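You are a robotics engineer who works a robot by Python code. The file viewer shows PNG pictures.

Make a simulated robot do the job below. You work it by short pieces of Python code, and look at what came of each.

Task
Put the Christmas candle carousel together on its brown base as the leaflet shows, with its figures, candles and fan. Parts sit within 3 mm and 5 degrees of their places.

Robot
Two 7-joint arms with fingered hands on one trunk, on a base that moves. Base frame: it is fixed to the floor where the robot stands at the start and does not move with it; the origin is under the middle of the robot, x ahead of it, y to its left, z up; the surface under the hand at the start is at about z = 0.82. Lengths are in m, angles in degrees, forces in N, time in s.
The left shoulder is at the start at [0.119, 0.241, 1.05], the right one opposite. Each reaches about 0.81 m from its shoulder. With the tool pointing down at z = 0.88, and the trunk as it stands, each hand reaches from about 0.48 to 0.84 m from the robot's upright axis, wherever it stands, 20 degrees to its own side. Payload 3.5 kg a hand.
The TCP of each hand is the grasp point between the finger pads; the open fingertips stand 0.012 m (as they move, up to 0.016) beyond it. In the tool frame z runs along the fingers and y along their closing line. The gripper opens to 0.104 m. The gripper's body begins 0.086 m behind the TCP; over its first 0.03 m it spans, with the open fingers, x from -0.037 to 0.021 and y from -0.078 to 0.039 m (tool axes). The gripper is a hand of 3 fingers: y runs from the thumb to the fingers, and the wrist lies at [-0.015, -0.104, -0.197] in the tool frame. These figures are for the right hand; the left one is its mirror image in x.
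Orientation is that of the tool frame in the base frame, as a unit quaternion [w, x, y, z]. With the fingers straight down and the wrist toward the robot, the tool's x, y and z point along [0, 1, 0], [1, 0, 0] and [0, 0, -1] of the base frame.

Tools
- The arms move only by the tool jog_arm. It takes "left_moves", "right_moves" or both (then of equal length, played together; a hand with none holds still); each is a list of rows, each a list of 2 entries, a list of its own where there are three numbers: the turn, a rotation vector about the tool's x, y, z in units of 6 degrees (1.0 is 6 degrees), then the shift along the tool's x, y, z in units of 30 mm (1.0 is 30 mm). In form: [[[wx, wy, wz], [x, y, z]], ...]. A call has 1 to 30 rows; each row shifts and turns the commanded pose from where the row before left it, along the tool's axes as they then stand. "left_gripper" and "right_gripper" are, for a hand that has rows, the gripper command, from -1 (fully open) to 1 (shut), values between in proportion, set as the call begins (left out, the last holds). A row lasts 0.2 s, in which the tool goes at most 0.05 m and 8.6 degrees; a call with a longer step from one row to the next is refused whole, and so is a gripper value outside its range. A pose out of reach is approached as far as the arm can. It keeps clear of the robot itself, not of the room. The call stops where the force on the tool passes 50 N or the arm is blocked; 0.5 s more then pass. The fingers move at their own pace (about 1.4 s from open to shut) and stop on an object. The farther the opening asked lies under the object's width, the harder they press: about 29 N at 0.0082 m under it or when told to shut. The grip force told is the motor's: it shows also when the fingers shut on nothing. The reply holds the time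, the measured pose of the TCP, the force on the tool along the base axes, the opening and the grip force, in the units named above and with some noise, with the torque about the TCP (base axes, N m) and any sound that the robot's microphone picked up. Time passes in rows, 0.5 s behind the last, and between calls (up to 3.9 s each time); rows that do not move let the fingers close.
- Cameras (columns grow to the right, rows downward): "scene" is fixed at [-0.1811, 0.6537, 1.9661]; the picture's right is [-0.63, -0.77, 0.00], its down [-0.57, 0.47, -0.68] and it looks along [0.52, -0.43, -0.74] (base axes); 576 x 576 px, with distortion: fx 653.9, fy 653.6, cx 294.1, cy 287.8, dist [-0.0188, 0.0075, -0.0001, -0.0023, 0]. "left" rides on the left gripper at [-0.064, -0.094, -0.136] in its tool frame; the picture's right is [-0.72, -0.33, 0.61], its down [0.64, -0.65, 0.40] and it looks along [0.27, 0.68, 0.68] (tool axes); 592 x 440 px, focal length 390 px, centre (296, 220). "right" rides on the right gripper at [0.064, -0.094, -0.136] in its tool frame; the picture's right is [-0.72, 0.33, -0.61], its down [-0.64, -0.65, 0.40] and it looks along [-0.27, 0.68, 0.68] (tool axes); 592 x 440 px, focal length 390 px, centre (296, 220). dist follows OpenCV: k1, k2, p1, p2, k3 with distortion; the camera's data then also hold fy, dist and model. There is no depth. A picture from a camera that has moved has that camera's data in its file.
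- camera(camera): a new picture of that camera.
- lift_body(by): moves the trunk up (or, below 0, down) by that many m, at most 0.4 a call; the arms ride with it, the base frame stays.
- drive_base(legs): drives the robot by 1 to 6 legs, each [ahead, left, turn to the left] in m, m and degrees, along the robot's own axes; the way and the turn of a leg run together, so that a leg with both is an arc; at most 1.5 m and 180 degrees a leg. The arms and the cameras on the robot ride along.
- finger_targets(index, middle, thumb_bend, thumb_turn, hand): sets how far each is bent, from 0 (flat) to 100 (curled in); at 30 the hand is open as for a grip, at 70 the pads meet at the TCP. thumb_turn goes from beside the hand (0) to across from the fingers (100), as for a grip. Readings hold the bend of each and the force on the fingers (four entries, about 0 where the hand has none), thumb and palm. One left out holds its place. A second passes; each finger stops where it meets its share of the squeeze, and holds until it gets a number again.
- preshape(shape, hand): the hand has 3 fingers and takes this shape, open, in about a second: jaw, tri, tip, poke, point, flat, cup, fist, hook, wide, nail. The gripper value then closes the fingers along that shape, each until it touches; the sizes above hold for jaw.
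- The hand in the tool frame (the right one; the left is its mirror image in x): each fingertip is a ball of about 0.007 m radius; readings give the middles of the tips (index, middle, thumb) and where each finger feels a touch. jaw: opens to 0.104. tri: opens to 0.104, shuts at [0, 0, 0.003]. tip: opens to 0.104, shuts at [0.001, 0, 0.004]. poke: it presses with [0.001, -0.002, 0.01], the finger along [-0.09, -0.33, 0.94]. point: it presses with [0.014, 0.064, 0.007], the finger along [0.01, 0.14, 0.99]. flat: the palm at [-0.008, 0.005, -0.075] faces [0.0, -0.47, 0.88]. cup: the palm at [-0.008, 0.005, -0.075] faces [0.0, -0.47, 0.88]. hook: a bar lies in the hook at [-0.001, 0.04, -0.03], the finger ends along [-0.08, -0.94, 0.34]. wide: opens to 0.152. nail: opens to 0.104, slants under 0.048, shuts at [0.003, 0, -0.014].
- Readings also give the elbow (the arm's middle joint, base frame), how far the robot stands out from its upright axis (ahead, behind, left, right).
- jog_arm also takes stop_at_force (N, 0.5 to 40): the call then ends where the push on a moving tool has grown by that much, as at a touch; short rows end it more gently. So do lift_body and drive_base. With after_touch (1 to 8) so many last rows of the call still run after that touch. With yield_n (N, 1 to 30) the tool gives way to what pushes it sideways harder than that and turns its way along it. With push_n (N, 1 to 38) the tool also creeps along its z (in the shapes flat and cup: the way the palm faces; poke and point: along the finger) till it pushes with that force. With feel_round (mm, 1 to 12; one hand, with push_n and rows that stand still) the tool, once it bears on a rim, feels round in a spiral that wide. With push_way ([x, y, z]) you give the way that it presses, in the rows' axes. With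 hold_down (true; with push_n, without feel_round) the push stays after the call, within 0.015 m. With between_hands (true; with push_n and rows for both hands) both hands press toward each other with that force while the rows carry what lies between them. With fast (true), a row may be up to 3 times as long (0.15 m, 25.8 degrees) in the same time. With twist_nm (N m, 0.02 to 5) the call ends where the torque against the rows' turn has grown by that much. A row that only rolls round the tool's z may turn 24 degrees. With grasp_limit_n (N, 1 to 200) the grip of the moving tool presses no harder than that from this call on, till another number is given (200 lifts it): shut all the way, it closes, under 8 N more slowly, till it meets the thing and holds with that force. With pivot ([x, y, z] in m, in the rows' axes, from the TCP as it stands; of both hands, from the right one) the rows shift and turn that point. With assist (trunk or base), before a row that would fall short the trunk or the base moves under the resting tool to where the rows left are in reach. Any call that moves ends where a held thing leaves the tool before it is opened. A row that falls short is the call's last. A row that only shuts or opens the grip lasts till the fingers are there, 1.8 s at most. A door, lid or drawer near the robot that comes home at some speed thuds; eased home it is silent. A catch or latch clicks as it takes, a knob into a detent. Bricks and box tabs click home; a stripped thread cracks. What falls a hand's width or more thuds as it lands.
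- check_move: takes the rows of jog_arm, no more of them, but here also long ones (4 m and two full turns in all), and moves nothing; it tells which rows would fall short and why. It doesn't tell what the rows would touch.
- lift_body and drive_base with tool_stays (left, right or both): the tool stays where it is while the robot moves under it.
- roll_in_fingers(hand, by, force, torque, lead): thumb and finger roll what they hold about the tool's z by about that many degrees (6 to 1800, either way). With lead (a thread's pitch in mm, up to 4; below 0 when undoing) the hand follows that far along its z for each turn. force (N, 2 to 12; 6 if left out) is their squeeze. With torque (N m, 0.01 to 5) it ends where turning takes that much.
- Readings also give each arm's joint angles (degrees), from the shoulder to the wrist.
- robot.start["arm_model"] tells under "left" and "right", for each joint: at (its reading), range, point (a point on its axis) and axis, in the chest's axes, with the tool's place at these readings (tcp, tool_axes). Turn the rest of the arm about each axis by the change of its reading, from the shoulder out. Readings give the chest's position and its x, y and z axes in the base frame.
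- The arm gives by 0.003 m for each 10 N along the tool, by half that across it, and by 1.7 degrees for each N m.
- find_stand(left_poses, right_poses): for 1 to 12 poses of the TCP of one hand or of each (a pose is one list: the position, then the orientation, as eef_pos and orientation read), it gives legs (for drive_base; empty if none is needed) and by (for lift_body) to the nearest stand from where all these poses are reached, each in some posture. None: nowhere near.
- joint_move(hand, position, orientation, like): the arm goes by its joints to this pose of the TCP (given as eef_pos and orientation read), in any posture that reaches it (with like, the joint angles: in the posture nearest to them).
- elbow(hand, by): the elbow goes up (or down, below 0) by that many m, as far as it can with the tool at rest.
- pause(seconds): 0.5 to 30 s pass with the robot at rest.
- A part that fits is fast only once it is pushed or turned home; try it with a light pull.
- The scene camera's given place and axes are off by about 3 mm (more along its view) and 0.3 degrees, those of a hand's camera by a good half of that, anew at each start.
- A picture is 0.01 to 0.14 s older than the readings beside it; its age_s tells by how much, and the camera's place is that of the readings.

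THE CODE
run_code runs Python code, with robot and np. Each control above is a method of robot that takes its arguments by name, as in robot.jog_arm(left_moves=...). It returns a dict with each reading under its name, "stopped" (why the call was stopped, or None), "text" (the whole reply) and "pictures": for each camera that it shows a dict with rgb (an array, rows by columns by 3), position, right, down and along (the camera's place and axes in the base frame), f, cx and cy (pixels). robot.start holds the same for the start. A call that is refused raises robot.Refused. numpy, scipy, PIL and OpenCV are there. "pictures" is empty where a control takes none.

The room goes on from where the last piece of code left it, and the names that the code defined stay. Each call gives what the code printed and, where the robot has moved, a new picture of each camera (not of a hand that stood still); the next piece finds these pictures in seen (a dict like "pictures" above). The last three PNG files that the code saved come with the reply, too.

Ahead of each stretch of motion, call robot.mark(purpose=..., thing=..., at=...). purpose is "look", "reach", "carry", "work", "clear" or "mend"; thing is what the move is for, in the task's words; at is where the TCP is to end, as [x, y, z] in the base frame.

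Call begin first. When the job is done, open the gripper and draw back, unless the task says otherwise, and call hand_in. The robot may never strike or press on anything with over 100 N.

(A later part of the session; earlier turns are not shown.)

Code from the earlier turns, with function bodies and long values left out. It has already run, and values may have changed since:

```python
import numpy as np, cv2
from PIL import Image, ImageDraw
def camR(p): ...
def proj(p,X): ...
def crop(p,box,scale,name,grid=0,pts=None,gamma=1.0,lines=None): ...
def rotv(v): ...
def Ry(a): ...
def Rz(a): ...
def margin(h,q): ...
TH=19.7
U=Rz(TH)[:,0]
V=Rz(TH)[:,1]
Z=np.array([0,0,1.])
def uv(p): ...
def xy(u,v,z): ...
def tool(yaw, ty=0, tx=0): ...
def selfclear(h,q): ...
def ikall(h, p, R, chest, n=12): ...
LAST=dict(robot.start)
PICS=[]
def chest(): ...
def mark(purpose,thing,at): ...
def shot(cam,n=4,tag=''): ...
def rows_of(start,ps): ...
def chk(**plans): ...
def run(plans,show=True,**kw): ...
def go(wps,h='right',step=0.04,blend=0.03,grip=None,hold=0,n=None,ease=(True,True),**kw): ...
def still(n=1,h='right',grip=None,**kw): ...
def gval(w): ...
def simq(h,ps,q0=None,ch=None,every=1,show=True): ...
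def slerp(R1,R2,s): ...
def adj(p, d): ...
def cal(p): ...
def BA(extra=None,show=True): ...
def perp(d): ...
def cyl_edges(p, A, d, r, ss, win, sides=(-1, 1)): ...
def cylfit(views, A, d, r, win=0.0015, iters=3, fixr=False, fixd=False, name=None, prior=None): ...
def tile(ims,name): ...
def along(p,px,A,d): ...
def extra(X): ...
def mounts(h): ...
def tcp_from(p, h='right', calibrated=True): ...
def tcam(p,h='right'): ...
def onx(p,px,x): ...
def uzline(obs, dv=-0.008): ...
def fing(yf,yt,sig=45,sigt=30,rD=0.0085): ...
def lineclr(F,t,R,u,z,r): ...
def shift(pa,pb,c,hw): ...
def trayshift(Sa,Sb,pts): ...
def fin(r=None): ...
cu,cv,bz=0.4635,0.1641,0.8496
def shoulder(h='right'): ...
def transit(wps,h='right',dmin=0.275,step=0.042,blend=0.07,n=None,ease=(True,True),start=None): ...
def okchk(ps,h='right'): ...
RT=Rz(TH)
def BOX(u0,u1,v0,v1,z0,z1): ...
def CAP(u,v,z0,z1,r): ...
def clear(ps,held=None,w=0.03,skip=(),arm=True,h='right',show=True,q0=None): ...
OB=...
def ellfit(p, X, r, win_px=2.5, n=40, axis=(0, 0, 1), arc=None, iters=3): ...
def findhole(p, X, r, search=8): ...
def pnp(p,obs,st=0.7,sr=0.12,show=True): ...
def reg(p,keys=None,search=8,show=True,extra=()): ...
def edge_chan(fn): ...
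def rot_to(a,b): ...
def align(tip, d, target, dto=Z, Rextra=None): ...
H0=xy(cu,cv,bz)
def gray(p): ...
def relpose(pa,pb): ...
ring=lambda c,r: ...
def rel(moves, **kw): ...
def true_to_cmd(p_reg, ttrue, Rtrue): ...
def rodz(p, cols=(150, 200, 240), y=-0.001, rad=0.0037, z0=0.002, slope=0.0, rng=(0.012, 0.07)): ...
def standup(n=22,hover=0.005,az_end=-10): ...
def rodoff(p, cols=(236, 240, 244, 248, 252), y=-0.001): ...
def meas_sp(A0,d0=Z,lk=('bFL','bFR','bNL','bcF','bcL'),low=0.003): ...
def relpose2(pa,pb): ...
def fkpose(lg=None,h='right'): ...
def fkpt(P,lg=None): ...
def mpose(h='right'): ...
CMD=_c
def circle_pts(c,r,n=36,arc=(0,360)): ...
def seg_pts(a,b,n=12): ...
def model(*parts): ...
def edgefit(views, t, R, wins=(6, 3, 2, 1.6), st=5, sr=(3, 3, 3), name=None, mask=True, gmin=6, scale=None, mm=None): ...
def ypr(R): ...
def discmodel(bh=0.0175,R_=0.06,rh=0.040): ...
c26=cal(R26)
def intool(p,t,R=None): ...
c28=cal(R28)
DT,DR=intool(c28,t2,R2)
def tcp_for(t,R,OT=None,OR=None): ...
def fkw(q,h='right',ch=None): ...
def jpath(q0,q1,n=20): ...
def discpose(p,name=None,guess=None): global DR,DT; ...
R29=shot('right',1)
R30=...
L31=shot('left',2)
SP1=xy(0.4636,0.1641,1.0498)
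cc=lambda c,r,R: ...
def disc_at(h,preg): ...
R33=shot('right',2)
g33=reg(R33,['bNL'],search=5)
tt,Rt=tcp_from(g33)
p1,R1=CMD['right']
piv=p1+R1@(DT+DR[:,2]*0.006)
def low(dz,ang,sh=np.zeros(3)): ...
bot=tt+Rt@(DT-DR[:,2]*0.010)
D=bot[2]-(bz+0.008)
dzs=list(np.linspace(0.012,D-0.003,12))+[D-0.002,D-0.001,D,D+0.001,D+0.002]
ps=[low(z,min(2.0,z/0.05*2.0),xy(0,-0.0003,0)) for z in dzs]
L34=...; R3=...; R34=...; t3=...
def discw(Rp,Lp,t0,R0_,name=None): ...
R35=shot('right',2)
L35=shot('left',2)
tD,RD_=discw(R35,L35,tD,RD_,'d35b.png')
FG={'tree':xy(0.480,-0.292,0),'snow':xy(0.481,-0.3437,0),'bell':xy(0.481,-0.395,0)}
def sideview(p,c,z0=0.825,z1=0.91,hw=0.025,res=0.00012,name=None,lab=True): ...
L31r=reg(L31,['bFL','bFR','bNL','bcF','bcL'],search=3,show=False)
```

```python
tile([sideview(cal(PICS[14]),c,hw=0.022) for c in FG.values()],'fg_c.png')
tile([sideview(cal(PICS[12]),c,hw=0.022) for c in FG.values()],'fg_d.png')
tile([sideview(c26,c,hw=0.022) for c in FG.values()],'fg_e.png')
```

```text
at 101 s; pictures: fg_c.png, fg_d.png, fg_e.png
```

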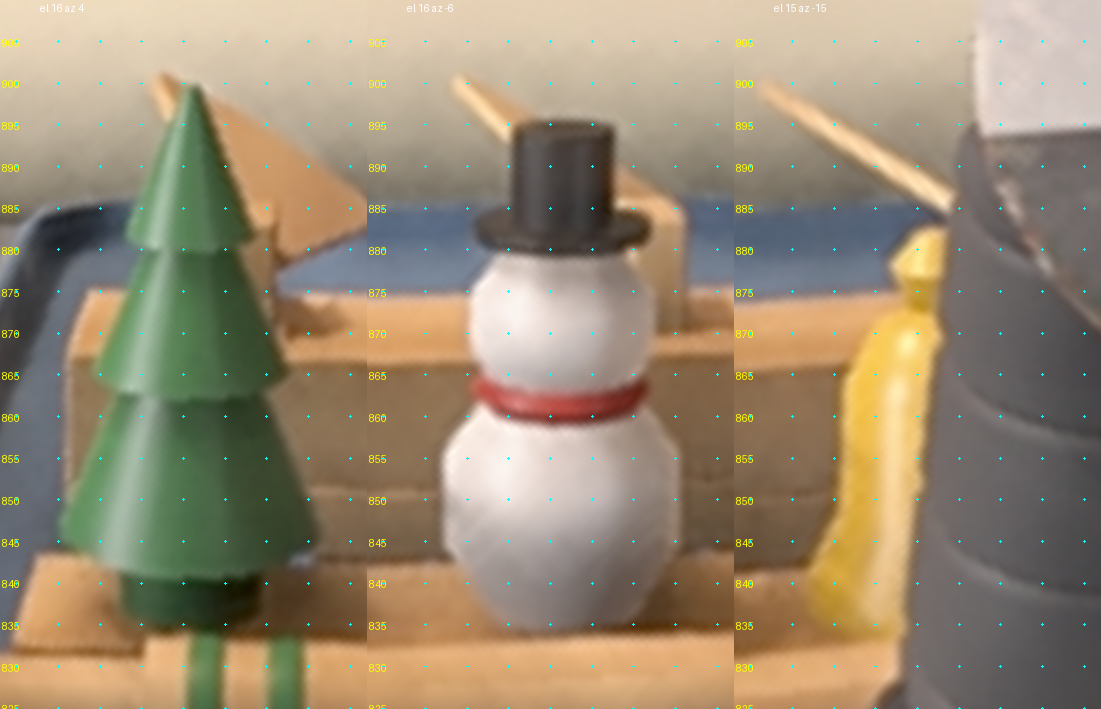

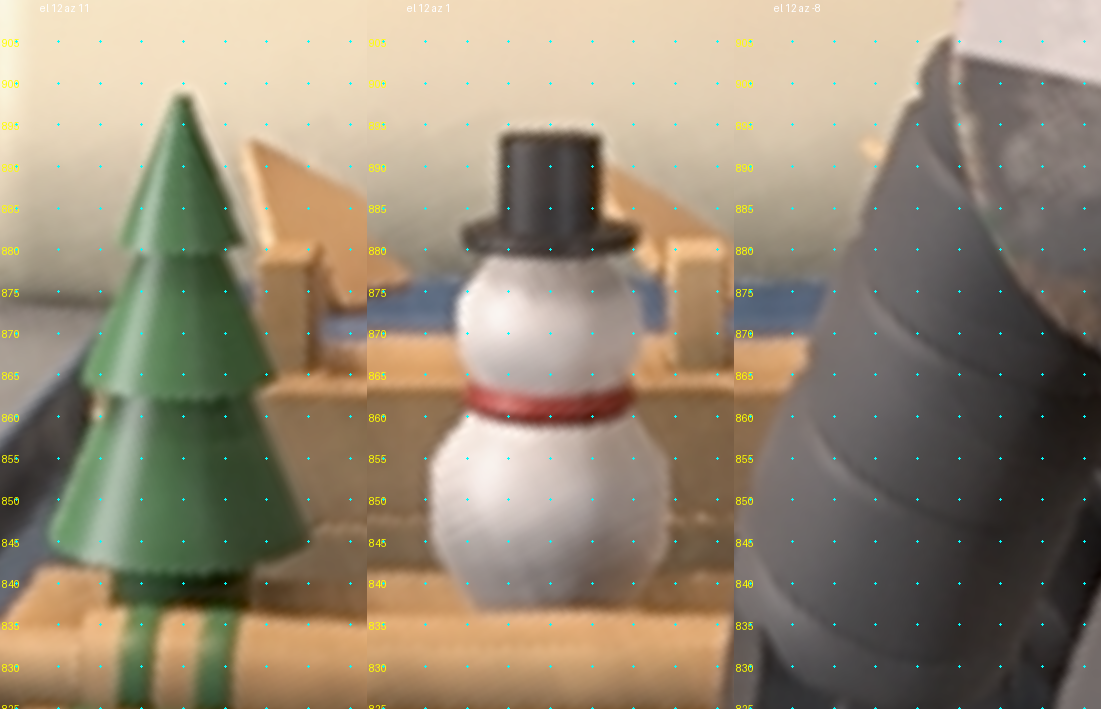

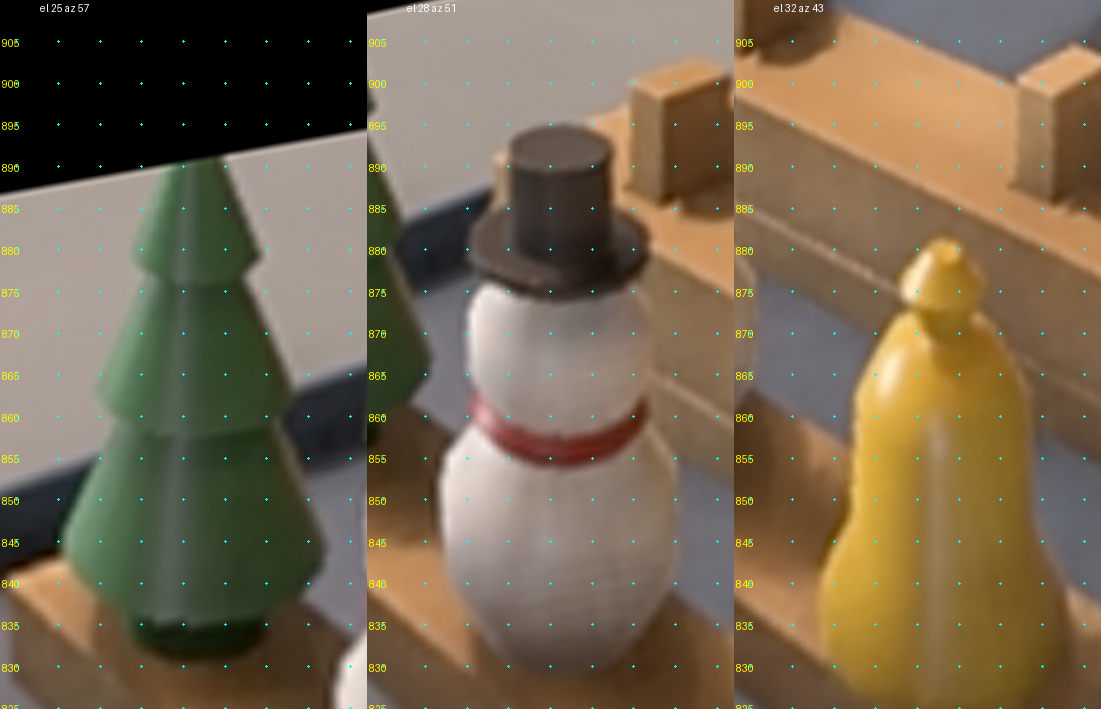

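```python
OB.pop('disc',None)
OB['disc2']=('b',xy(cu,cv,0.8626),RT,np.array([0.045,0.045,0.005]))
DZ=bz+0.018
AL={'tree':180,'snow':-60,'bell':60}; GH={'tree':0.024,'snow':0.027,'bell':0.019}
def holeD(a): return xy(cu+0.04*np.cos(np.radians(a)),cv+0.04*np.sin(np.radians(a)),DZ)
GF=np.array([-0.0022,0.0,0.0035])
def rep(p,R,w=0.03,skip=('disc2',),sign6=-1):
    sols=[(sw,q) for sw,q in ikall('right',p,R,chest(),12) if q[1]<90 and q[5]<0]
    if not sols: return 'none'
    sw,q=max(sols,key=lambda s:min(margin('right',s[1]).min(),30)+min(selfclear('right',s[1])*300,30)-0.02*abs(s[0]-60))
    import io,contextlib; b=io.StringIO()
    with contextlib.redirect_stdout(b): clear([(p,R)],w=w,skip=skip,q0=q)
    return 'sw %.0f q %s m %.0f self %.2f | %s'%(sw,q.round(0),margin('right',q).min(),selfclear('right',q),b.getvalue()[7:75].strip())
for k,opts in dict(snow=[(0,0),(15,0),(30,0),(45,0)],tree=[(70,-6),(80,-6),(90,-6),(100,-6),(-60,0),(-60,6)],bell=[(-45,-6),(-30,-6),(-15,-6),(0,-8),(120,0),(110,6)]).items():
    for psi,ty in opts:
        R=tool(TH+psi,ty); p=holeD(AL[k])+Z*GH[k]-R@GF; print(k,psi,ty,rep(p,R))
for k in FG:
    for psi in (-60,-45,-30,-15,0,15):
        R=tool(TH+psi,0); p=FG[k]+Z*(0.837+GH[k])-R@GF; print('pick',k,psi,rep(p,R,0.038,(k,'tray')))
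```

```text
snow 0 0 sw 105 q [  94.   20. -110.  102.   47.  -84.  115.] m 31 self 0.11 | hand-spindle 5@0, hand-base 36@0, arm-spindle 53@0, hand-table 64@0,
snow 15 0 sw 90 q [ 82.  27. -95. 106.  36. -83.  93.] m 32 self 0.12 | hand-spindle 12@0, hand-base 36@0, arm-spindle 62@0, hand-table 64@0
snow 30 0 sw 60 q [ 55.  27. -62. 108.  25. -85.  57.] m 30 self 0.11 | hand-spindle 14@0, hand-base 36@0, hand-table 64@0, arm-spindle 71@0
snow 45 0 sw 60 q [ 54.  31. -59. 108.  33. -76.  41.] m 36 self 0.11 | hand-spindle 11@0, hand-base 36@0, hand-table 64@0, arm-spindle 80@0
tree 70 -6 sw 60 q [ 54.  27. -64. 111.  36. -73.  22.] m 33 self 0.11 | hand-spindle 10@0, hand-base 33@0, hand-table 61@0, arm-spindle 80@0
tree 80 -6 sw 60 q [ 54.  28. -62. 109.  44. -69.   9.] m 35 self 0.11 | hand-spindle 12@0, hand-base 33@0, hand-table 61@0, arm-spindle 74@0
tree 90 -6 sw 60 q [ 55.  28. -61. 106.  53. -67.  -5.] m 38 self 0.11 | hand-spindle 13@0, hand-base 33@0, hand-table 61@0, arm-spindle 69@0
tree 100 -6 sw 60 q [ 56.  28. -60. 102.  62. -66. -19.] m 42 self 0.11 | hand-spindle 12@0, hand-base 33@0, hand-table 61@0, arm-spindle 62@0
tree -60 0 sw 120 q [  99.   -9. -119.   71.   90.  -98.  162.] m 10 self 0.05 | hand-spindle 6@0, hand-base 33@0, hand-lfing 51@0, hand-table 61@0,
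tree -60 6 sw 105 q [  91.   -4. -108.   77.   74. -107.  168.] m 4 self 0.06 | hand-spindle 15@0, hand-base 33@0, hand-table 60@0, hand-lfing 65@0,
bell -45 -6 sw 90 q [  83.  -13.  -94.   45.   54. -106.  124.] m 9 self 0.04 | hand-lfing 7@0, hand-spindle 11@0, hand-base 28@0, arm-spindle 39@0,
bell -30 -6 sw 105 q [  90.   -8. -107.   59.   64.  -97.  122.] m 15 self 0.05 | hand-spindle 13@0, hand-lfing 15@0, hand-base 28@0, arm-spindle 45@0
bell -15 -6 sw 105 q [  91.   -2. -107.   71.   58.  -92.  115.] m 21 self 0.06 | hand-spindle 11@0, hand-base 28@0, hand-lfing 42@0, arm-spindle 43@0
bell 0 -8 sw 105 q [  91.    2. -108.   78.   53.  -87.  105.] m 25 self 0.07 | hand-spindle 7@0, hand-base 28@0, arm-spindle 43@0, hand-table 56@0,
bell 120 0 sw 90 q [ 83.  17. -92.  61. 115. -59. -64.] m 40 self 0.10 | hand-spindle 5@0, hand-base 28@0, arm-spindle 49@0, hand-table 56@0,
bell 110 6 sw 90 q [ 83.  17. -92.  60. 115. -58. -54.] m 40 self 0.10 | hand-spindle 11@0, hand-base 28@0, arm-spindle 53@0, hand-table 55@0
pick tree -60 sw 105 q [  92.   81. -118.  123.   42.  -89.  137.] m 21 self 0.18 | hand-snow -7@0, hand-posts 16@0, hand-blades 16@0, hand-table 30@0,
pick tree -45 sw 75 q [-14.  65.   1. 127.  22. -95. 100.] m 17 self 0.17 | hand-snow 2@0, hand-blades 10@0, hand-posts 11@0, hand-table 30@0, h
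pick tree -30 sw 60 q [-20.  50.  15. 129.  17. -87.  71.] m 15 self 0.14 | hand-blades 6@0, hand-posts 7@0, hand-snow 12@0, hand-table 30@0, ha
pick tree -15 sw 60 q [-26.  48.  23. 128.  23. -76.  54.] m 16 self 0.14 | hand-posts 4@0, hand-blades 5@0, hand-snow 20@0, hand-table 30@0, ha
pick tree 0 sw 60 q [-30.  46.  29. 126.  33. -67.  34.] m 18 self 0.14 | hand-posts 3@0, hand-blades 6@0, hand-snow 27@0, hand-table 30@0, ha
pick tree 15 sw 60 q [-31.  45.  34. 122.  47. -61.  13.] m 22 self 0.14 | hand-posts 4@0, hand-blades 5@0, hand-table 30@0, hand-snow 31@0, ha
pick snow -60 sw 90 q [-23.  78.   6. 122.  34. -92. 118.] m 22 self 0.18 | hand-bell 0@0, hand-tree 1@0, hand-blades 16@0, hand-posts 18@0, han
pick snow -45 sw 60 q [-22.  50.  21. 124.  17. -92.  79.] m 20 self 0.15 | hand-bell 6@0, hand-tree 9@0, hand-blades 10@0, hand-posts 13@0, han
pick snow -30 sw 60 q [-28.  47.  28. 125.  21. -81.  63.] m 19 self 0.14 | hand-blades 6@0, hand-posts 10@0, hand-bell 14@0, hand-tree 18@0, ha
pick snow -15 sw 60 q [-32.  45.  34. 124.  29. -70.  44.] m 20 self 0.14 | hand-blades 5@0, hand-posts 7@0, hand-bell 21@0, hand-tree 26@0, han
pick snow 0 sw 60 q [-34.  44.  39. 121.  42. -63.  24.] m 23 self 0.14 | hand-blades 6@0, hand-posts 6@0, hand-bell 28@0, hand-tree 29@0, han
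pick snow 15 sw 60 q [-34.  44.  42. 116.  56. -60.   1.] m 28 self 0.14 | hand-blades 5@0, hand-posts 7@0, hand-tree 22@0, hand-bell 31@0, han
pick bell -60 sw 75 q [-30.  62.  22. 117.  25. -90.  98.] m 25 self 0.16 | hand-snow -0@0, hand-blades 15@0, hand-posts 16@0, hand-hub 25@0, ha
pick bell -45 sw 60 q [-28.  47.  30. 119.  20. -84.  71.] m 25 self 0.14 | hand-snow 8@0, hand-blades 9@0, hand-posts 10@0, hand-table 25@0, ha
pick bell -30 sw 60 q [-32.  45.  36. 119.  25. -73.  54.] m 25 self 0.14 | hand-blades 5@0, hand-posts 5@0, hand-snow 17@0, hand-table 25@0, ha
pick bell -15 sw 60 q [-35.  43.  41. 117.  35. -64.  34.] m 27 self 0.13 | hand-posts 2@0, hand-blades 3@0, hand-snow 25@0, hand-table 25@0, ha
pick bell 0 sw 60 q [-36.  42.  45. 113.  49. -59.  12.] m 30 self 0.13 | hand-posts 1@0, hand-blades 5@0, hand-table 25@0, hand-snow 27@0, ha
pick bell 15 sw 60 q [-35.  44.  47. 107.  64. -58. -11.] m 31 self 0.14 | hand-posts 1@0, hand-blades 3@0, hand-snow 20@0, hand-table 25@0, ha
at 101 s; pictures: none, as the robot has not moved
```

```python
src='''
from scipy.spatial import cKDTree
def lathe(prof,hr=(-1,1),step=1.5):
    prof=np.array(prof,float)/1000; L=np.r_[0,np.cumsum(np.linalg.norm(np.diff(prof,axis=0),axis=1))]; s=np.unique(np.r_[L,np.arange(0,L[-1],0.0004)])
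    r=np.interp(s,L,prof[:,0]); h=np.interp(s,L,prof[:,1]); th=np.linspace(0,2*np.pi,120,endpoint=False)
    S=np.stack([r[:,None]*np.cos(th),r[:,None]*np.sin(th),h[:,None]+0*th],-1); Sv=np.stack([prof[:,:1]*np.cos(th),prof[:,:1]*np.sin(th),prof[:,1:]+0*th],-1)
    def f(p,t,R):
        px=proj(p,S.reshape(-1,3)@R.T+t); pv=proj(p,Sv.reshape(-1,3)@R.T+t).reshape(len(prof),-1,2); lo=px.min(0)-3; k=8; sz=((px.max(0)+3-lo)*k).astype(int)
        m=np.zeros(sz[::-1],np.uint8)
        for i in range(len(prof)-1): cv2.fillConvexPoly(m,cv2.convexHull(np.int32(np.round((np.vstack([pv[i],pv[i+1]])-lo)*k))),255)
        c=max(cv2.findContours(m,cv2.RETR_EXTERNAL,cv2.CHAIN_APPROX_NONE)[0],key=len)[:,0]/k+lo
        tg=np.roll(c,-6,0)-np.roll(c,6,0); t2=np.roll(c,-12,0)+np.roll(c,12,0)-2*c; ok=np.linalg.norm(t2,axis=1)<0.9
        i=np.arange(0,len(c),int(step*k)); i=i[ok[i]]; _,j=cKDTree(px).query(c[i]); P=S.reshape(-1,3)[j]
        T=(tg[i]@camR(p)[:2])@R; T/=np.linalg.norm(T,axis=1,keepdims=True); sel=np.zeros(len(P),bool)
        for a,b in np.atleast_2d(hr): sel|=(P[:,2]>=a)&(P[:,2]<=b)
        return P[sel],T[sel]
    return f
def ball(r,hc,a0,a1,n): a=np.radians(np.linspace(a0,a1,n)); return list(zip(r*np.cos(a),hc+r*np.sin(a)))
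PROF={'tree':[(0,0),(8.5,0),(8.5,8),(16,8),(8.6,27),(11.5,27.3),(5.3,44),(7.4,44),(0.9,62),(0,62)],
 'snow':[(0,0),(7.5,0)]+ball(14.5,13.5,-50,48,7)+[(10.2,24.8),(10.2,27.5)]+ball(11.2,34.3,-32,58,6)+[(10.6,44),(10.6,46),(6.1,46),(6.1,56.6),(0,56.6)],
 'bell':[(0,0),(14.5,0),(14.9,2),(14.5,4.5),(12.3,9),(10.9,15),(10.4,26),(8.8,30.5),(5.5,34.5),(2.8,36),(2.8,38),(4.9,40.5),(2,45),(0,45)]}
'''
open('lib13.py','w').write(src); exec(src)
S36=shot('scene',4); cs=cal(S36); c30=cal(R30); c29=cal(R29)
FP={}
for k in FG:
    vs=[(c26,lathe(PROF[k],(0.002,1))),(c28,lathe(PROF[k],(0.002,1))),(cs,lathe(PROF[k],(0.002,1),0.8))]
    if k=='tree': vs.append((L31r,lathe(PROF[k],(0.002,1),1)))
    t,R,info=edgefit(vs,FG[k]+Z*0.837,np.eye(3),wins=(4,2.5,1.6,1.6),sr=(0.7,0.7,0.01),name='ff_%s.png'%k,scale=500); FP[k]=t; print(k,uv(t),ypr(R),info)
```

```text
tree [ 0.4812 -0.292   0.8367] tilt(u,v) -0.68 -2.67 yaw -19.69 {'med': 0.41, 'n': [86, 56, 22, 55], 'sd': array([0.13, 0.39, 0.12, 0.68, 0.23, 0.01])}
snow [ 0.4819 -0.3443  0.8362] tilt(u,v) -0.79 -1.17 yaw -19.70 {'med': 0.36, 'n': [107, 106, 39], 'sd': array([0.15, 0.4 , 0.16, 0.54, 0.21, 0.01])}
bell [ 0.4826 -0.3973  0.8364] tilt(u,v) 1.85 2.33 yaw -19.72 {'med': 0.41, 'n': [72, 81, 23], 'sd': array([0.2 , 0.4 , 0.23, 0.87, 0.45, 0.01])}
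at 101 s; pictures: ff_tree.png, ff_snow.png, ff_bell.png
```

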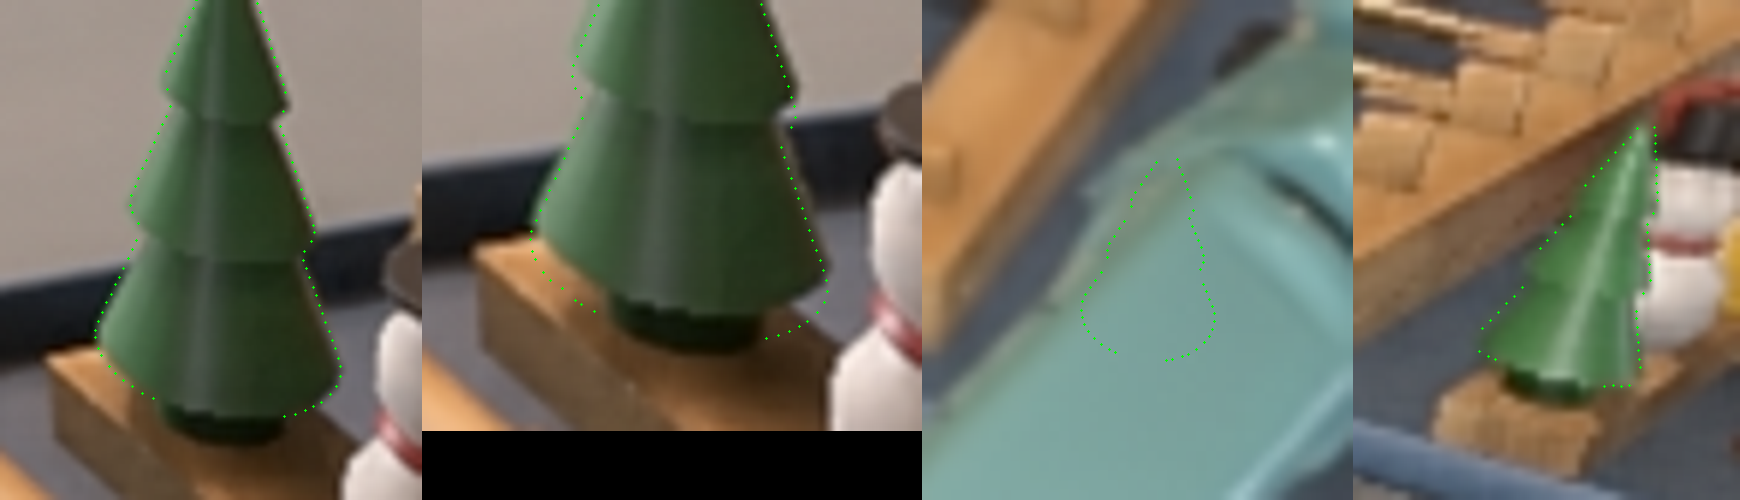

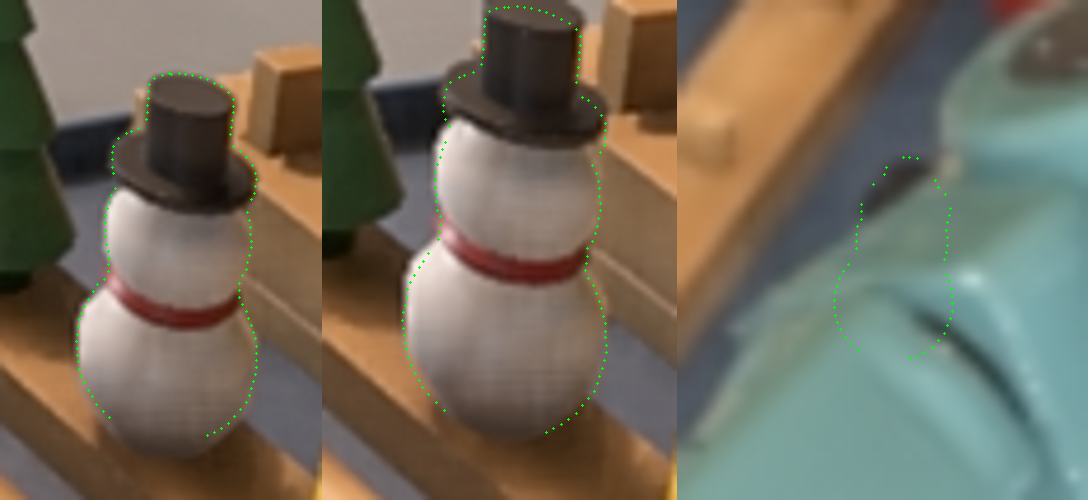

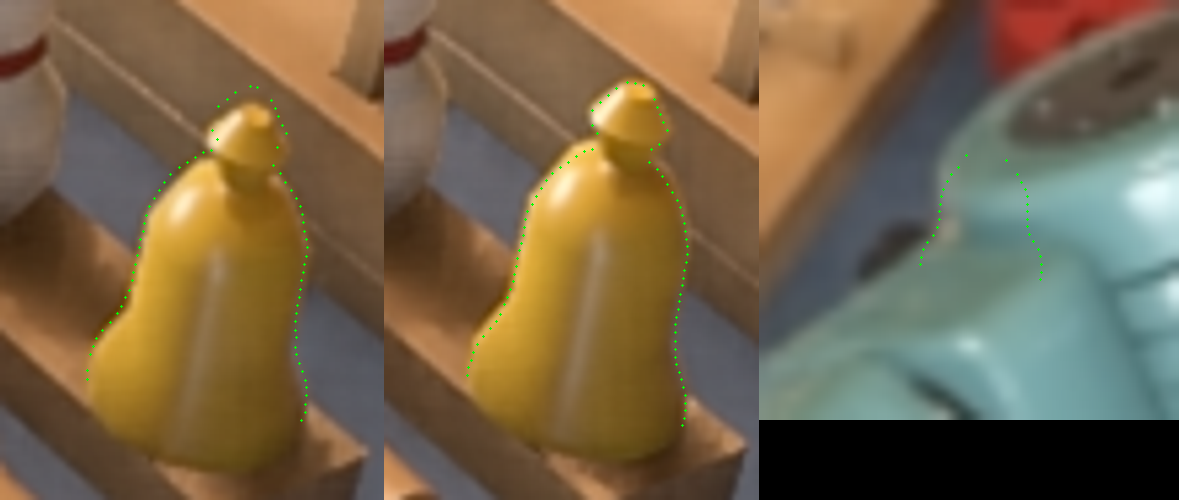

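```python
FP={'tree':xy(0.481,-0.292,0.837),'snow':xy(0.4815,-0.344,0.837),'bell':xy(0.482,-0.396,0.837)}
pm,Rm=mpose(); Rt_=tool(TH-20,-1.5); gt=FP['tree']+Z*GH['tree']-Rt_@GF
xr=xy(np.cos(np.radians(-65)),np.sin(np.radians(-65)),0)
st=(pm+Z*0.0005,Rm)
wps=[(pm+Z*0.02+xr*0.015,Rm),(pm+Z*0.06+xr*0.09,Rm),(gt+Z*0.10+V*0.03,Rt_),(gt+Z*0.035,Rt_)]
ps=transit(wps,start=st,blend=0.04); print(len(ps)); simq('right',ps,every=2); clear(ps,w=0.038,skip=('disc2',))
print(robot.check_move(right_moves=rows_of(CMD['right'],[st]+ps))['text'][:200])
```

```text
15
0 [0.468 0.157 0.896] [ 52.  34. -64. 110.  28. -66.  76.] err 0.000 self 0.119 elbow [ 0.37 -0.24  1.04]
2 [0.494 0.102 0.932] [ 55.  45. -60. 116.  38. -64.  71.] err 0.000 self 0.138 elbow [ 0.37 -0.29  1.07]
4 [0.499 0.026 0.946] [ 53.  57. -56. 124.  40. -69.  76.] err 0.000 self 0.154 elbow [ 0.36 -0.35  1.1 ]
6 [ 0.494 -0.053  0.951] [ 51.  68. -54. 132.  41. -75.  83.] err 0.000 self 0.167 elbow [ 0.33 -0.39  1.13]
8 [ 0.5   -0.132  0.956] [ 49.  79. -53. 135.  43. -77.  87.] err 0.000 self 0.175 elbow [ 0.3  -0.43  1.17]
10 [ 0.501 -0.21   0.961] [ 46.  91. -53. 135.  44. -76.  91.] err 0.000 self 0.179 elbow [ 0.27 -0.45  1.21]
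12 [ 0.488 -0.275  0.935] [ 42.  99. -59. 135.  38. -69.  98.] err 0.000 self 0.178 elbow [ 0.25 -0.46  1.24]
14 [ 0.482 -0.29   0.899] [ 38.  99. -65. 132.  31. -64. 102.] err 0.000 self 0.179 elbow [ 0.25 -0.46  1.24]
clear: hand-tree 5@14, hand-spindle 13@0, hand-snow 21@14, hand-blades 21@14, hand-base 30@0, hand-posts 37@14
every row is in reach
right fingertips at the last pose, as now bent (base frame): [[0.564, -0.106, 0.896], [0.563, -0.123, 0.896], [0.534, -0.111, 0.896]]
at 101 s; pictures: scene
```

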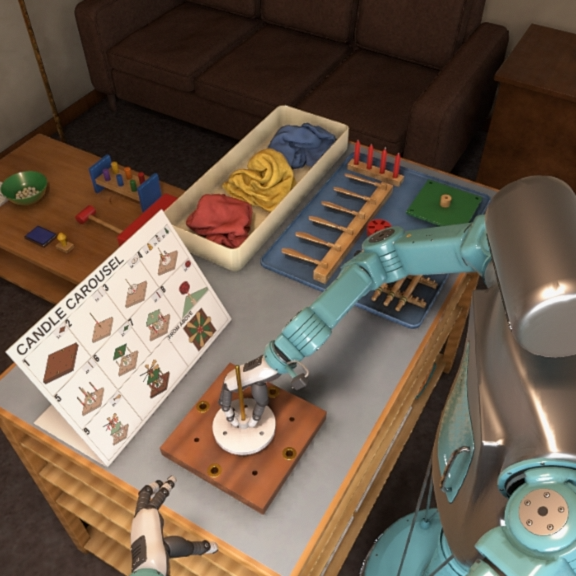

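```python
mark('clear','disc',ps[2][0])
r=run({'right':[(st[0]-Z*0.003,st[1]),(st[0]-Z*0.0008,st[1])]},show=False); print(LAST['right_ft_force'])
first=[(st[0]-Z*0.0005,st[1]),(st[0]+Z*0.002,st[1])]
r=run({'right':first+ps[:3]},right_gripper=gval(0.038)); fin()
L37=shot('left',2); R37=shot('right',2)
mark('reach','tree',gt)
ps=transit(wps[2:],blend=0.05)
if okchk(ps) and clear(ps,w=0.038,skip=('disc2','tree'))>0.012:
    r=run({'right':ps}); fin()
    R38=shot('right',4); L38=shot('left',4); crop(L38,(300,60,592,400),3,'l38.png')
```

```text
[1.2, 0.3, 3.2]
t=104.5 stopped=None
  right uv [0.4925 0.1006 0.9321] F [0.1, -0.8, -0.2] M [-0.03, 0.03, 0.01] w 0.0386 gf 0.0 q [53.6, 45.0, -58.5, 116.3, 37.9, -64.9, 71.0]
  >> right joints allow a turn about the tool's z of: [120.0, -40.0]
   right n 5 meas-cmd mm [-0.4 -1.8 -0.1] deg [ 0.01 -0.15 -0.01]
  tips [[0.0065, 0.0254, 0.0044], [-0.0111, 0.0261, 0.0035], [0.0002, -0.0266, 0.0025]] ff [0.0, 0.1, 0.1, 0.0, 0.0, 0.0] bend [56.0, 55.0, 56.0, 100.0] touch None
clear: hand-snow 21@12, hand-blades 21@12, hand-posts 37@12, hand-tray 52@12, hand-table 65@12, hand-base 68@0
t=107.4 stopped=None
  right uv [ 0.4809 -0.2903  0.8999] F [1.0, 0.2, -0.1] M [0.0, 0.05, 0.04] w 0.0386 gf 0.0 q [35.1, 100.1, -62.4, 132.5, 30.3, -62.8, 103.2]
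  >> right joints allow a turn about the tool's z of: [90.0, -360.0]
   right n 13 meas-cmd mm [-0.6 -1.6 -0.2] deg [ 0.07 -0.05  0.17]
  tips [[0.0065, 0.0254, 0.0044], [-0.0111, 0.0261, 0.0035], [0.0002, -0.0266, 0.0025]] ff [0.1, 0.1, 0.0, 0.1, 0.0, 0.0] bend [56.0, 55.0, 56.0, 100.0] touch None
at 107 s; pictures: scene, right, l38.png
```

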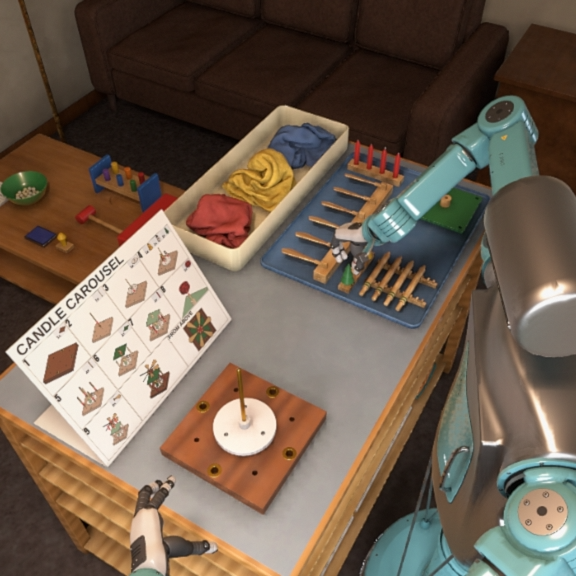

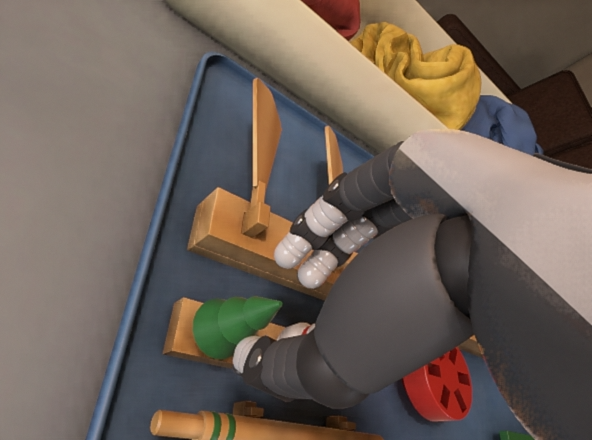

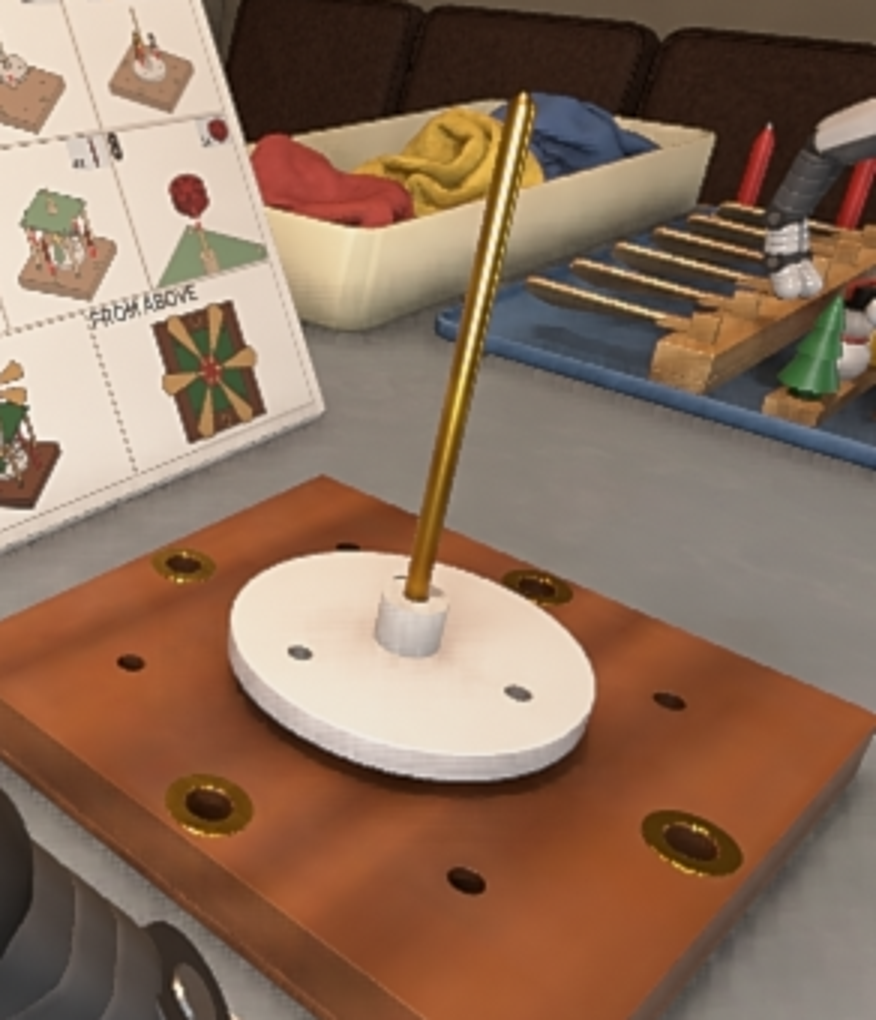

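```python
LK=['bFL','bNL','bcL','bNR','bcN']
gl=reg(L38,LK,search=3); c38=cal(R38)
t,R,info=edgefit([(c38,lathe(PROF['tree'],(0.002,1)))],FP['tree'],np.eye(3),wins=(5,2.5,1.6,1.6),st=(2,2,0.7),sr=(1,1,0.01),name='ff.png',scale=700); print(uv(t),ypr(R),info)
print('waist in tool',intool(c38,t+R[:,2]*GH['tree'])*1000, 'tcp pic - mpose',uv(tcp_from(c38)[0]-mpose()[0])*1000)
t,R,info=edgefit([(c38,lathe(PROF['tree'],(0.002,1))),(gl,lathe(PROF['tree'],(0.002,1),1))],FP['tree'],np.eye(3),wins=(5,2.5,1.6,1.6),st=(2,2,0.7),sr=(1,1,0.01),name='ff2.png',scale=700); print(uv(t),ypr(R),info)
print('waist in tool',intool(c38,t+R[:,2]*GH['tree'])*1000); tT=t
def dm(arcs,hol=(60,180,300),bot=None):
    parts=[circle_pts((0,0,0),0.06,int((b-a)/4),(a,b)) for a,b in arcs]+[circle_pts((0.04*np.cos(np.radians(a)),0.04*np.sin(np.radians(a)),0),0.0041,16) for a in hol]
    if bot: parts.append(circle_pts((0,0,-0.010),0.06,int((bot[1]-bot[0])/4),bot))
    return model(*parts)
g37=reg(R37,['bNL','bcL','bFL','bcN','bNR'],search=5)
tD,RD_,info=edgefit([(gl,dm([(190,410)],(60,180),(50,190)))],H0+Z*0.018,Rz(TH),wins=(4,2,1.6),st=(0.5,0.5,0.2),sr=(1,1,3),name='dd.png'); print(uv(tD-H0)*1000,ypr(RD_),info)
crop(R37,(0,0,592,440),2,'r37.png')
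```

```text
['bFL', 'bNL', 'bcL', 'bNR']  pnp left 4 [-0.02  0.96  0.33 -0.15 -0.06  0.09] res [0.1 0.2 0.4 0.2]
[ 0.4799 -0.2916  0.8371] tilt(u,v) 0.59 0.94 yaw -19.70 {'med': 0.11, 'n': [86], 'sd': array([0.17, 0.14, 0.38, 0.38, 0.4 , 0.01])}
waist in tool [-0.7478  0.0296 38.1385] tcp pic - mpose [-0.4402  1.773  -0.0988]
[ 0.48   -0.2917  0.837 ] tilt(u,v) 0.41 1.15 yaw -19.70 {'med': 0.14, 'n': [87, 53], 'sd': array([0.13, 0.12, 0.22, 0.37, 0.35, 0.01])}
waist in tool [-0.7373  0.0284 38.2212]
  ['bcL', 'bFL']  pnp right 2 [ 0.55  0.18  0.47 -0.05  0.11  0.03] res [0.2 0.1]
[-0.5315  0.1811 18.2915] tilt(u,v) 0.02 0.12 yaw 3.04 {'med': 0.11, 'n': [121], 'sd': array([0.28, 0.28, 0.26, 0.11, 0.11, 0.29])}
at 107 s; pictures: ff2.png, dd.png, r37.png
```

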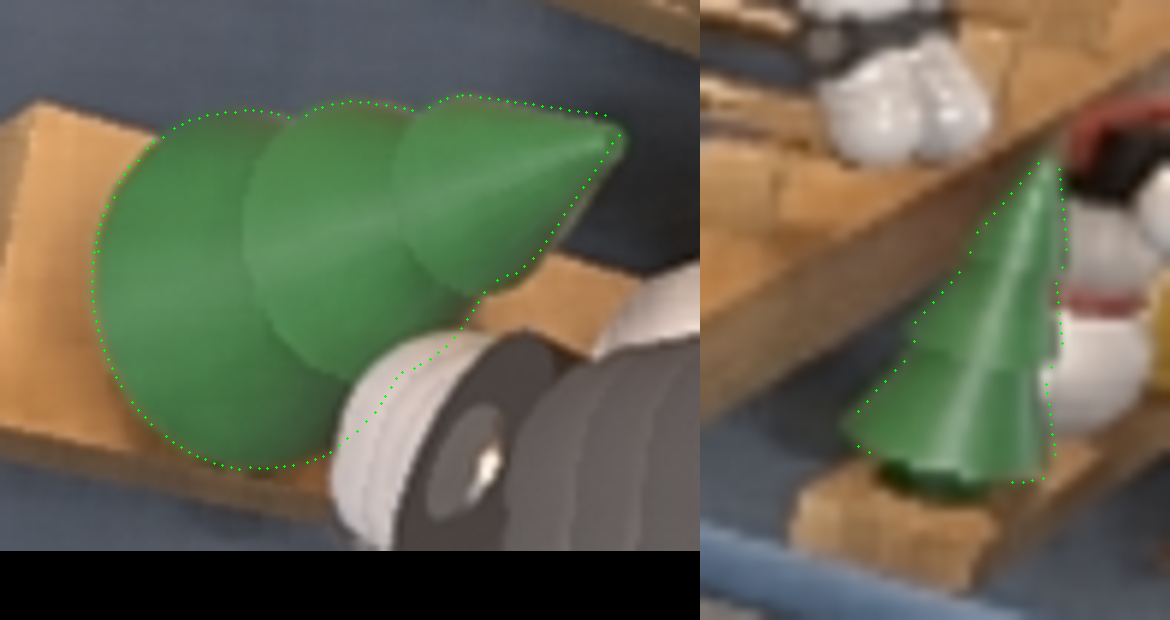

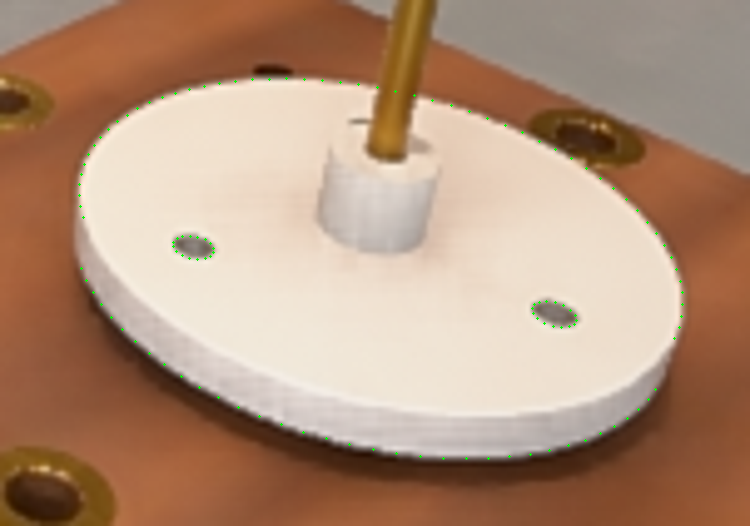

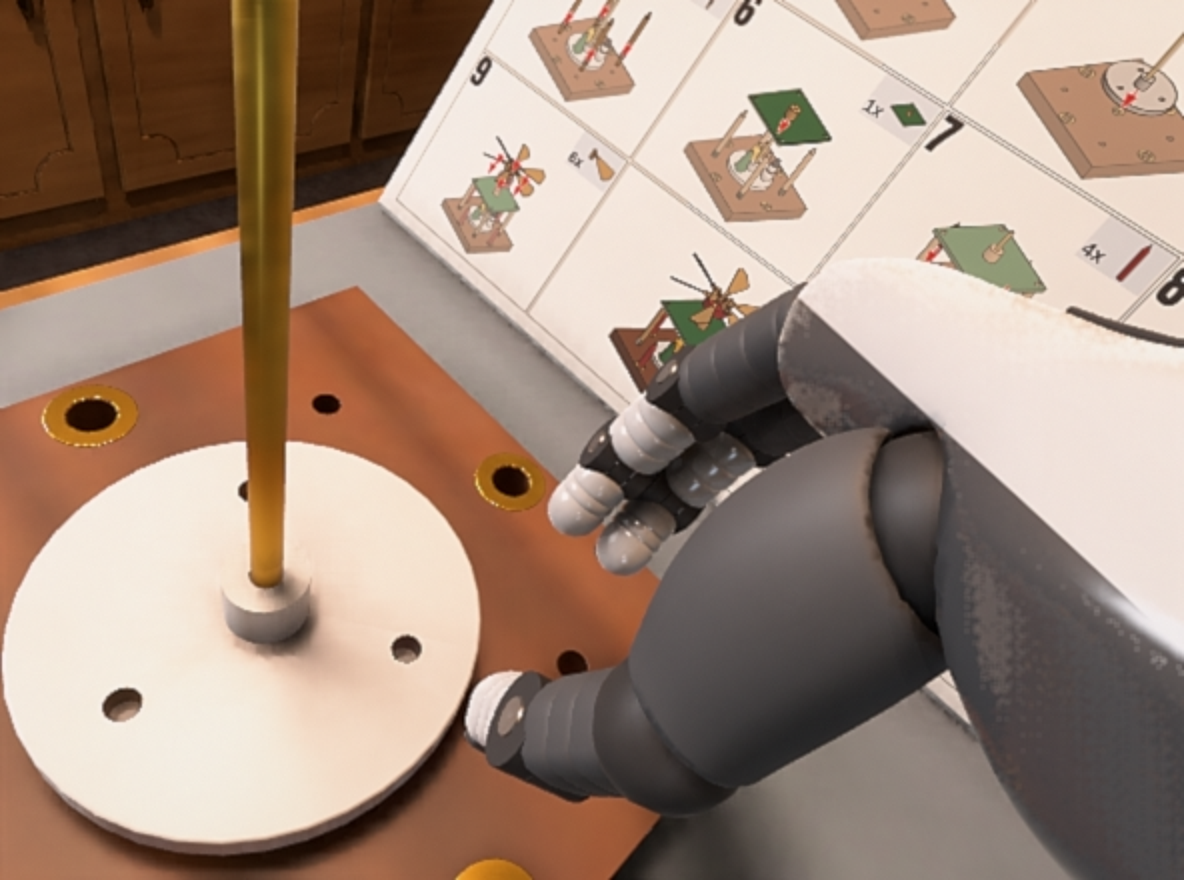

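```python
GF=np.array([-0.0022,0.0002,0.0033])
Rt_=tool(TH-20,-2.0)
g=true_to_cmd(c38,tT+Z*GH['tree']+xy(0.0002,0.0003,0)-Rt_@GF,Rt_); print(uv(g[0]-CMD['right'][0])*1000)
r=go(g,n=5,hold=1,stop_at_force=3); fin()
def figfit(k,pic,t0,R0=np.eye(3),name=None,st=(2,2,1),sr=(2,2,0.01),hr=(0.002,1),others=(),masks=None):
    v0=(pic,lathe(PROF[k],hr))+((masks,) if masks is not None else ())
    t,R,info=edgefit([v0]+[(o,lathe(PROF[k],h_,1)) for o,h_ in others],t0,R0,wins=(5,2.5,1.6,1.6),st=st,sr=sr,name=name,scale=650)
    print(k,uv(t),ypr(R),info); return t,R
R39=shot('right',2); c39=cal(R39); t,R=figfit('tree',c39,tT,name='ff.png'); a=intool(c39,t+R[:,2]*GH['tree']); print(a*1000)
if not r['stopped'] and np.abs(a-GF).max()<0.0016:
    r=still(1,grip=1,grasp_limit_n=6); fin()
    R40=shot('right',2); c40=cal(R40); t,R=figfit('tree',c40,t,name='ff2.png'); print(intool(c40,t+R[:,2]*GH['tree'])*1000)
```

```text
[  0.0795   0.4381 -34.9688]
t=109.2 stopped=None
  right uv [ 0.4814 -0.2901  0.8643] F [-0.3, -0.5, -0.3] M [-0.01, 0.0, 0.01] w 0.0386 gf 0.1 q [32.7, 95.1, -64.8, 128.8, 24.6, -63.1, 106.0]
  >> right joints allow a turn about the tool's z of: [90.0, -360.0]
   right n 6 meas-cmd mm [ 0.  -1.3 -0.2] deg [ 0.29 -0.02  0.11]
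  tips [[0.0065, 0.0254, 0.0044], [-0.0111, 0.0261, 0.0035], [0.0002, -0.0266, 0.0025]] ff [0.1, 0.0, 0.0, 0.0, 0.0, 0.0] bend [56.0, 55.0, 56.0, 100.0] touch None
tree [ 0.4795 -0.2918  0.8371] tilt(u,v) -1.15 -1.25 yaw -19.71 {'med': 0.1, 'n': [46], 'sd': array([0.63, 0.42, 0.95, 1.52, 0.93, 0.01])}
[-2.5907 -0.4944  3.6348]
t=110.7 stopped=None
  right uv [ 0.4813 -0.29    0.864 ] F [0.0, 0.3, -0.3] M [0.02, 0.03, -0.02] w 0.0173 gf 5.1 q [32.6, 95.1, -64.8, 128.8, 24.5, -63.1, 106.0]
  >> right joints allow a turn about the tool's z of: [90.0, -360.0]
   right n 1 meas-cmd mm [-0.2 -1.2 -0.4] deg [0.15 0.03 0.12]
  tips [[0.0061, 0.0164, 0.0028], [-0.0108, 0.0139, 0.0038], [-0.0002, -0.0154, 0.0035]] ff [2.1, 1.9, 0.0, 0.1, 4.4, 0.0] bend [63.0, 64.0, 63.0, 100.0] touch [[0.004, 0.0118, 0.0002], [-0.0086, 0.0102, 0.0053], [-0.0008, -0.0098, 0.003]]
tree [ 0.4803 -0.2929  0.8372] tilt(u,v) 2.35 -1.23 yaw -19.69 {'med': 0.09, 'n': [43], 'sd': array([0.7 , 0.46, 0.97, 1.34, 0.9 , 0.01])}
[-2.8195  2.2313  3.1873]
at 111 s; pictures: scene, right, ff.png, ff2.png
```

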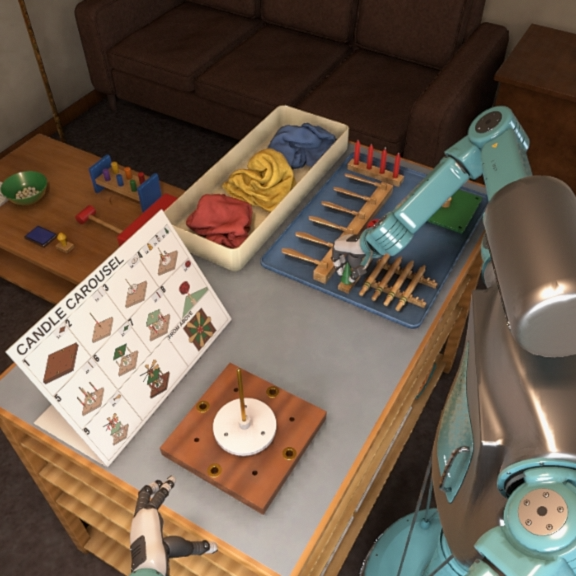

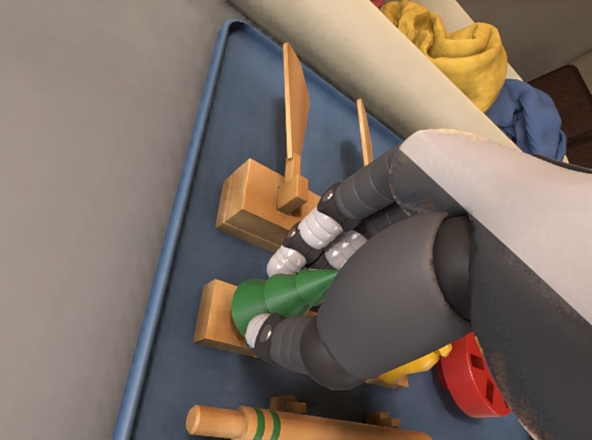

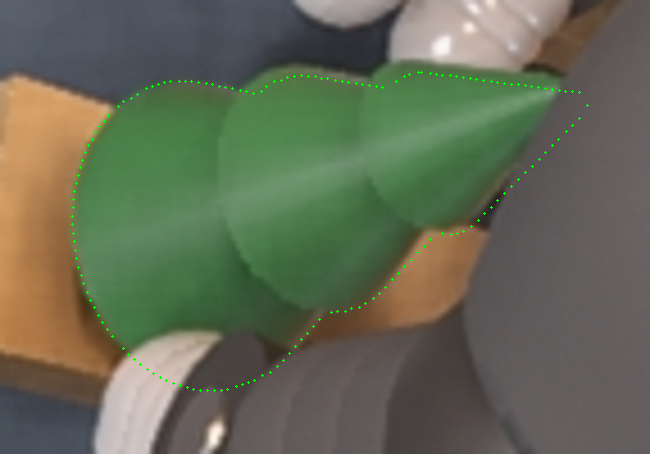

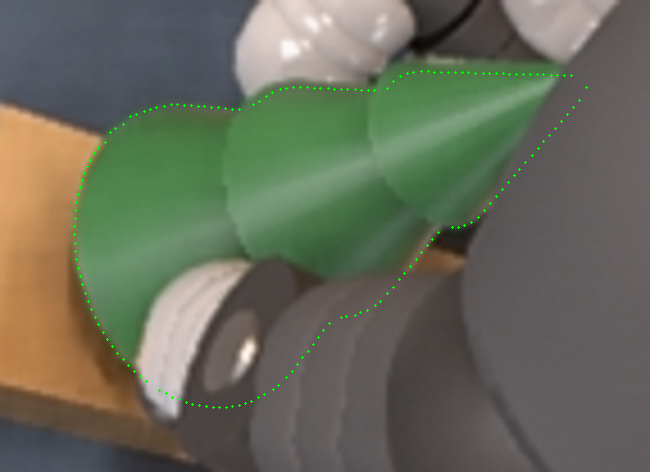

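```python
THUMB=np.array([(592,120),(440,122),(398,140),(392,165),(420,212),(368,243),(338,267),(319,298),(314,313),(280,312),(258,311),(243,327),(243,345),(262,368),(300,378),(340,394),(372,388),(465,325),(500,400),(525,440),(592,440)])
def rims(lst,arc=70):
    def f(p,t,R):
        c=R.T@(p['position']-t); a=np.degrees(np.arctan2(c[1],c[0]))
        return model(*[circle_pts((0,0,h/1000),r/1000,14,(a-arc,a+arc)) for r,h in lst])
    return f
def both(*fs): return lambda p,t,R: model(*[f(p,t,R) for f in fs])
RIM={'tree':[(11.5,27.3),(7.4,44)],'snow':[(10.6,44)],'bell':[]}
def figfit(k,pic,t0,R0=np.eye(3),name=None,st=(2,2,1),sr=(3,3,0.01),hr=(0.002,1),others=(),masks=None):
    m=both(lathe(PROF[k],hr),rims(RIM[k])) if RIM[k] else lathe(PROF[k],hr)
    v0=(pic,m,[THUMB] if masks is None else masks)
    t,R,info=edgefit([v0]+[(o,lathe(PROF[k],h_,1)) for o,h_ in others],t0,R0,wins=(5,2.5,1.6,1.6),st=st,sr=sr,name=name,scale=650,gmin=4)
    print(k,uv(t),ypr(R)[:-11],info); return t,R
L40=shot('left',3); gl=reg(L40,LK,search=3)
t,R=figfit('tree',c40,tT,name='ff2.png',others=[(gl,[(0.002,0.017),(0.04,0.07)])]); a,b=intool(c40,t+R[:,2]*GH['tree'],R); print(a*1000,np.degrees(b[:,2]))
```

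```text
['bFL', 'bNL', 'bcL', 'bNR']  pnp left 4 [ 0.03  1.02  0.37 -0.16 -0.06  0.08] res [0.1 0.2 0.4 0.2]
tree [ 0.4802 -0.2933  0.8375] tilt(u,v) 3.31 1.03 {'med': 0.3, 'n': [132, 34], 'sd': array([0.17, 0.1 , 0.3 , 0.19, 0.18, 0.01])}
[-2.203   2.3457  2.8816] [  0.2814   2.7032 -57.2313]
at 111 s; pictures: ff2.png
```

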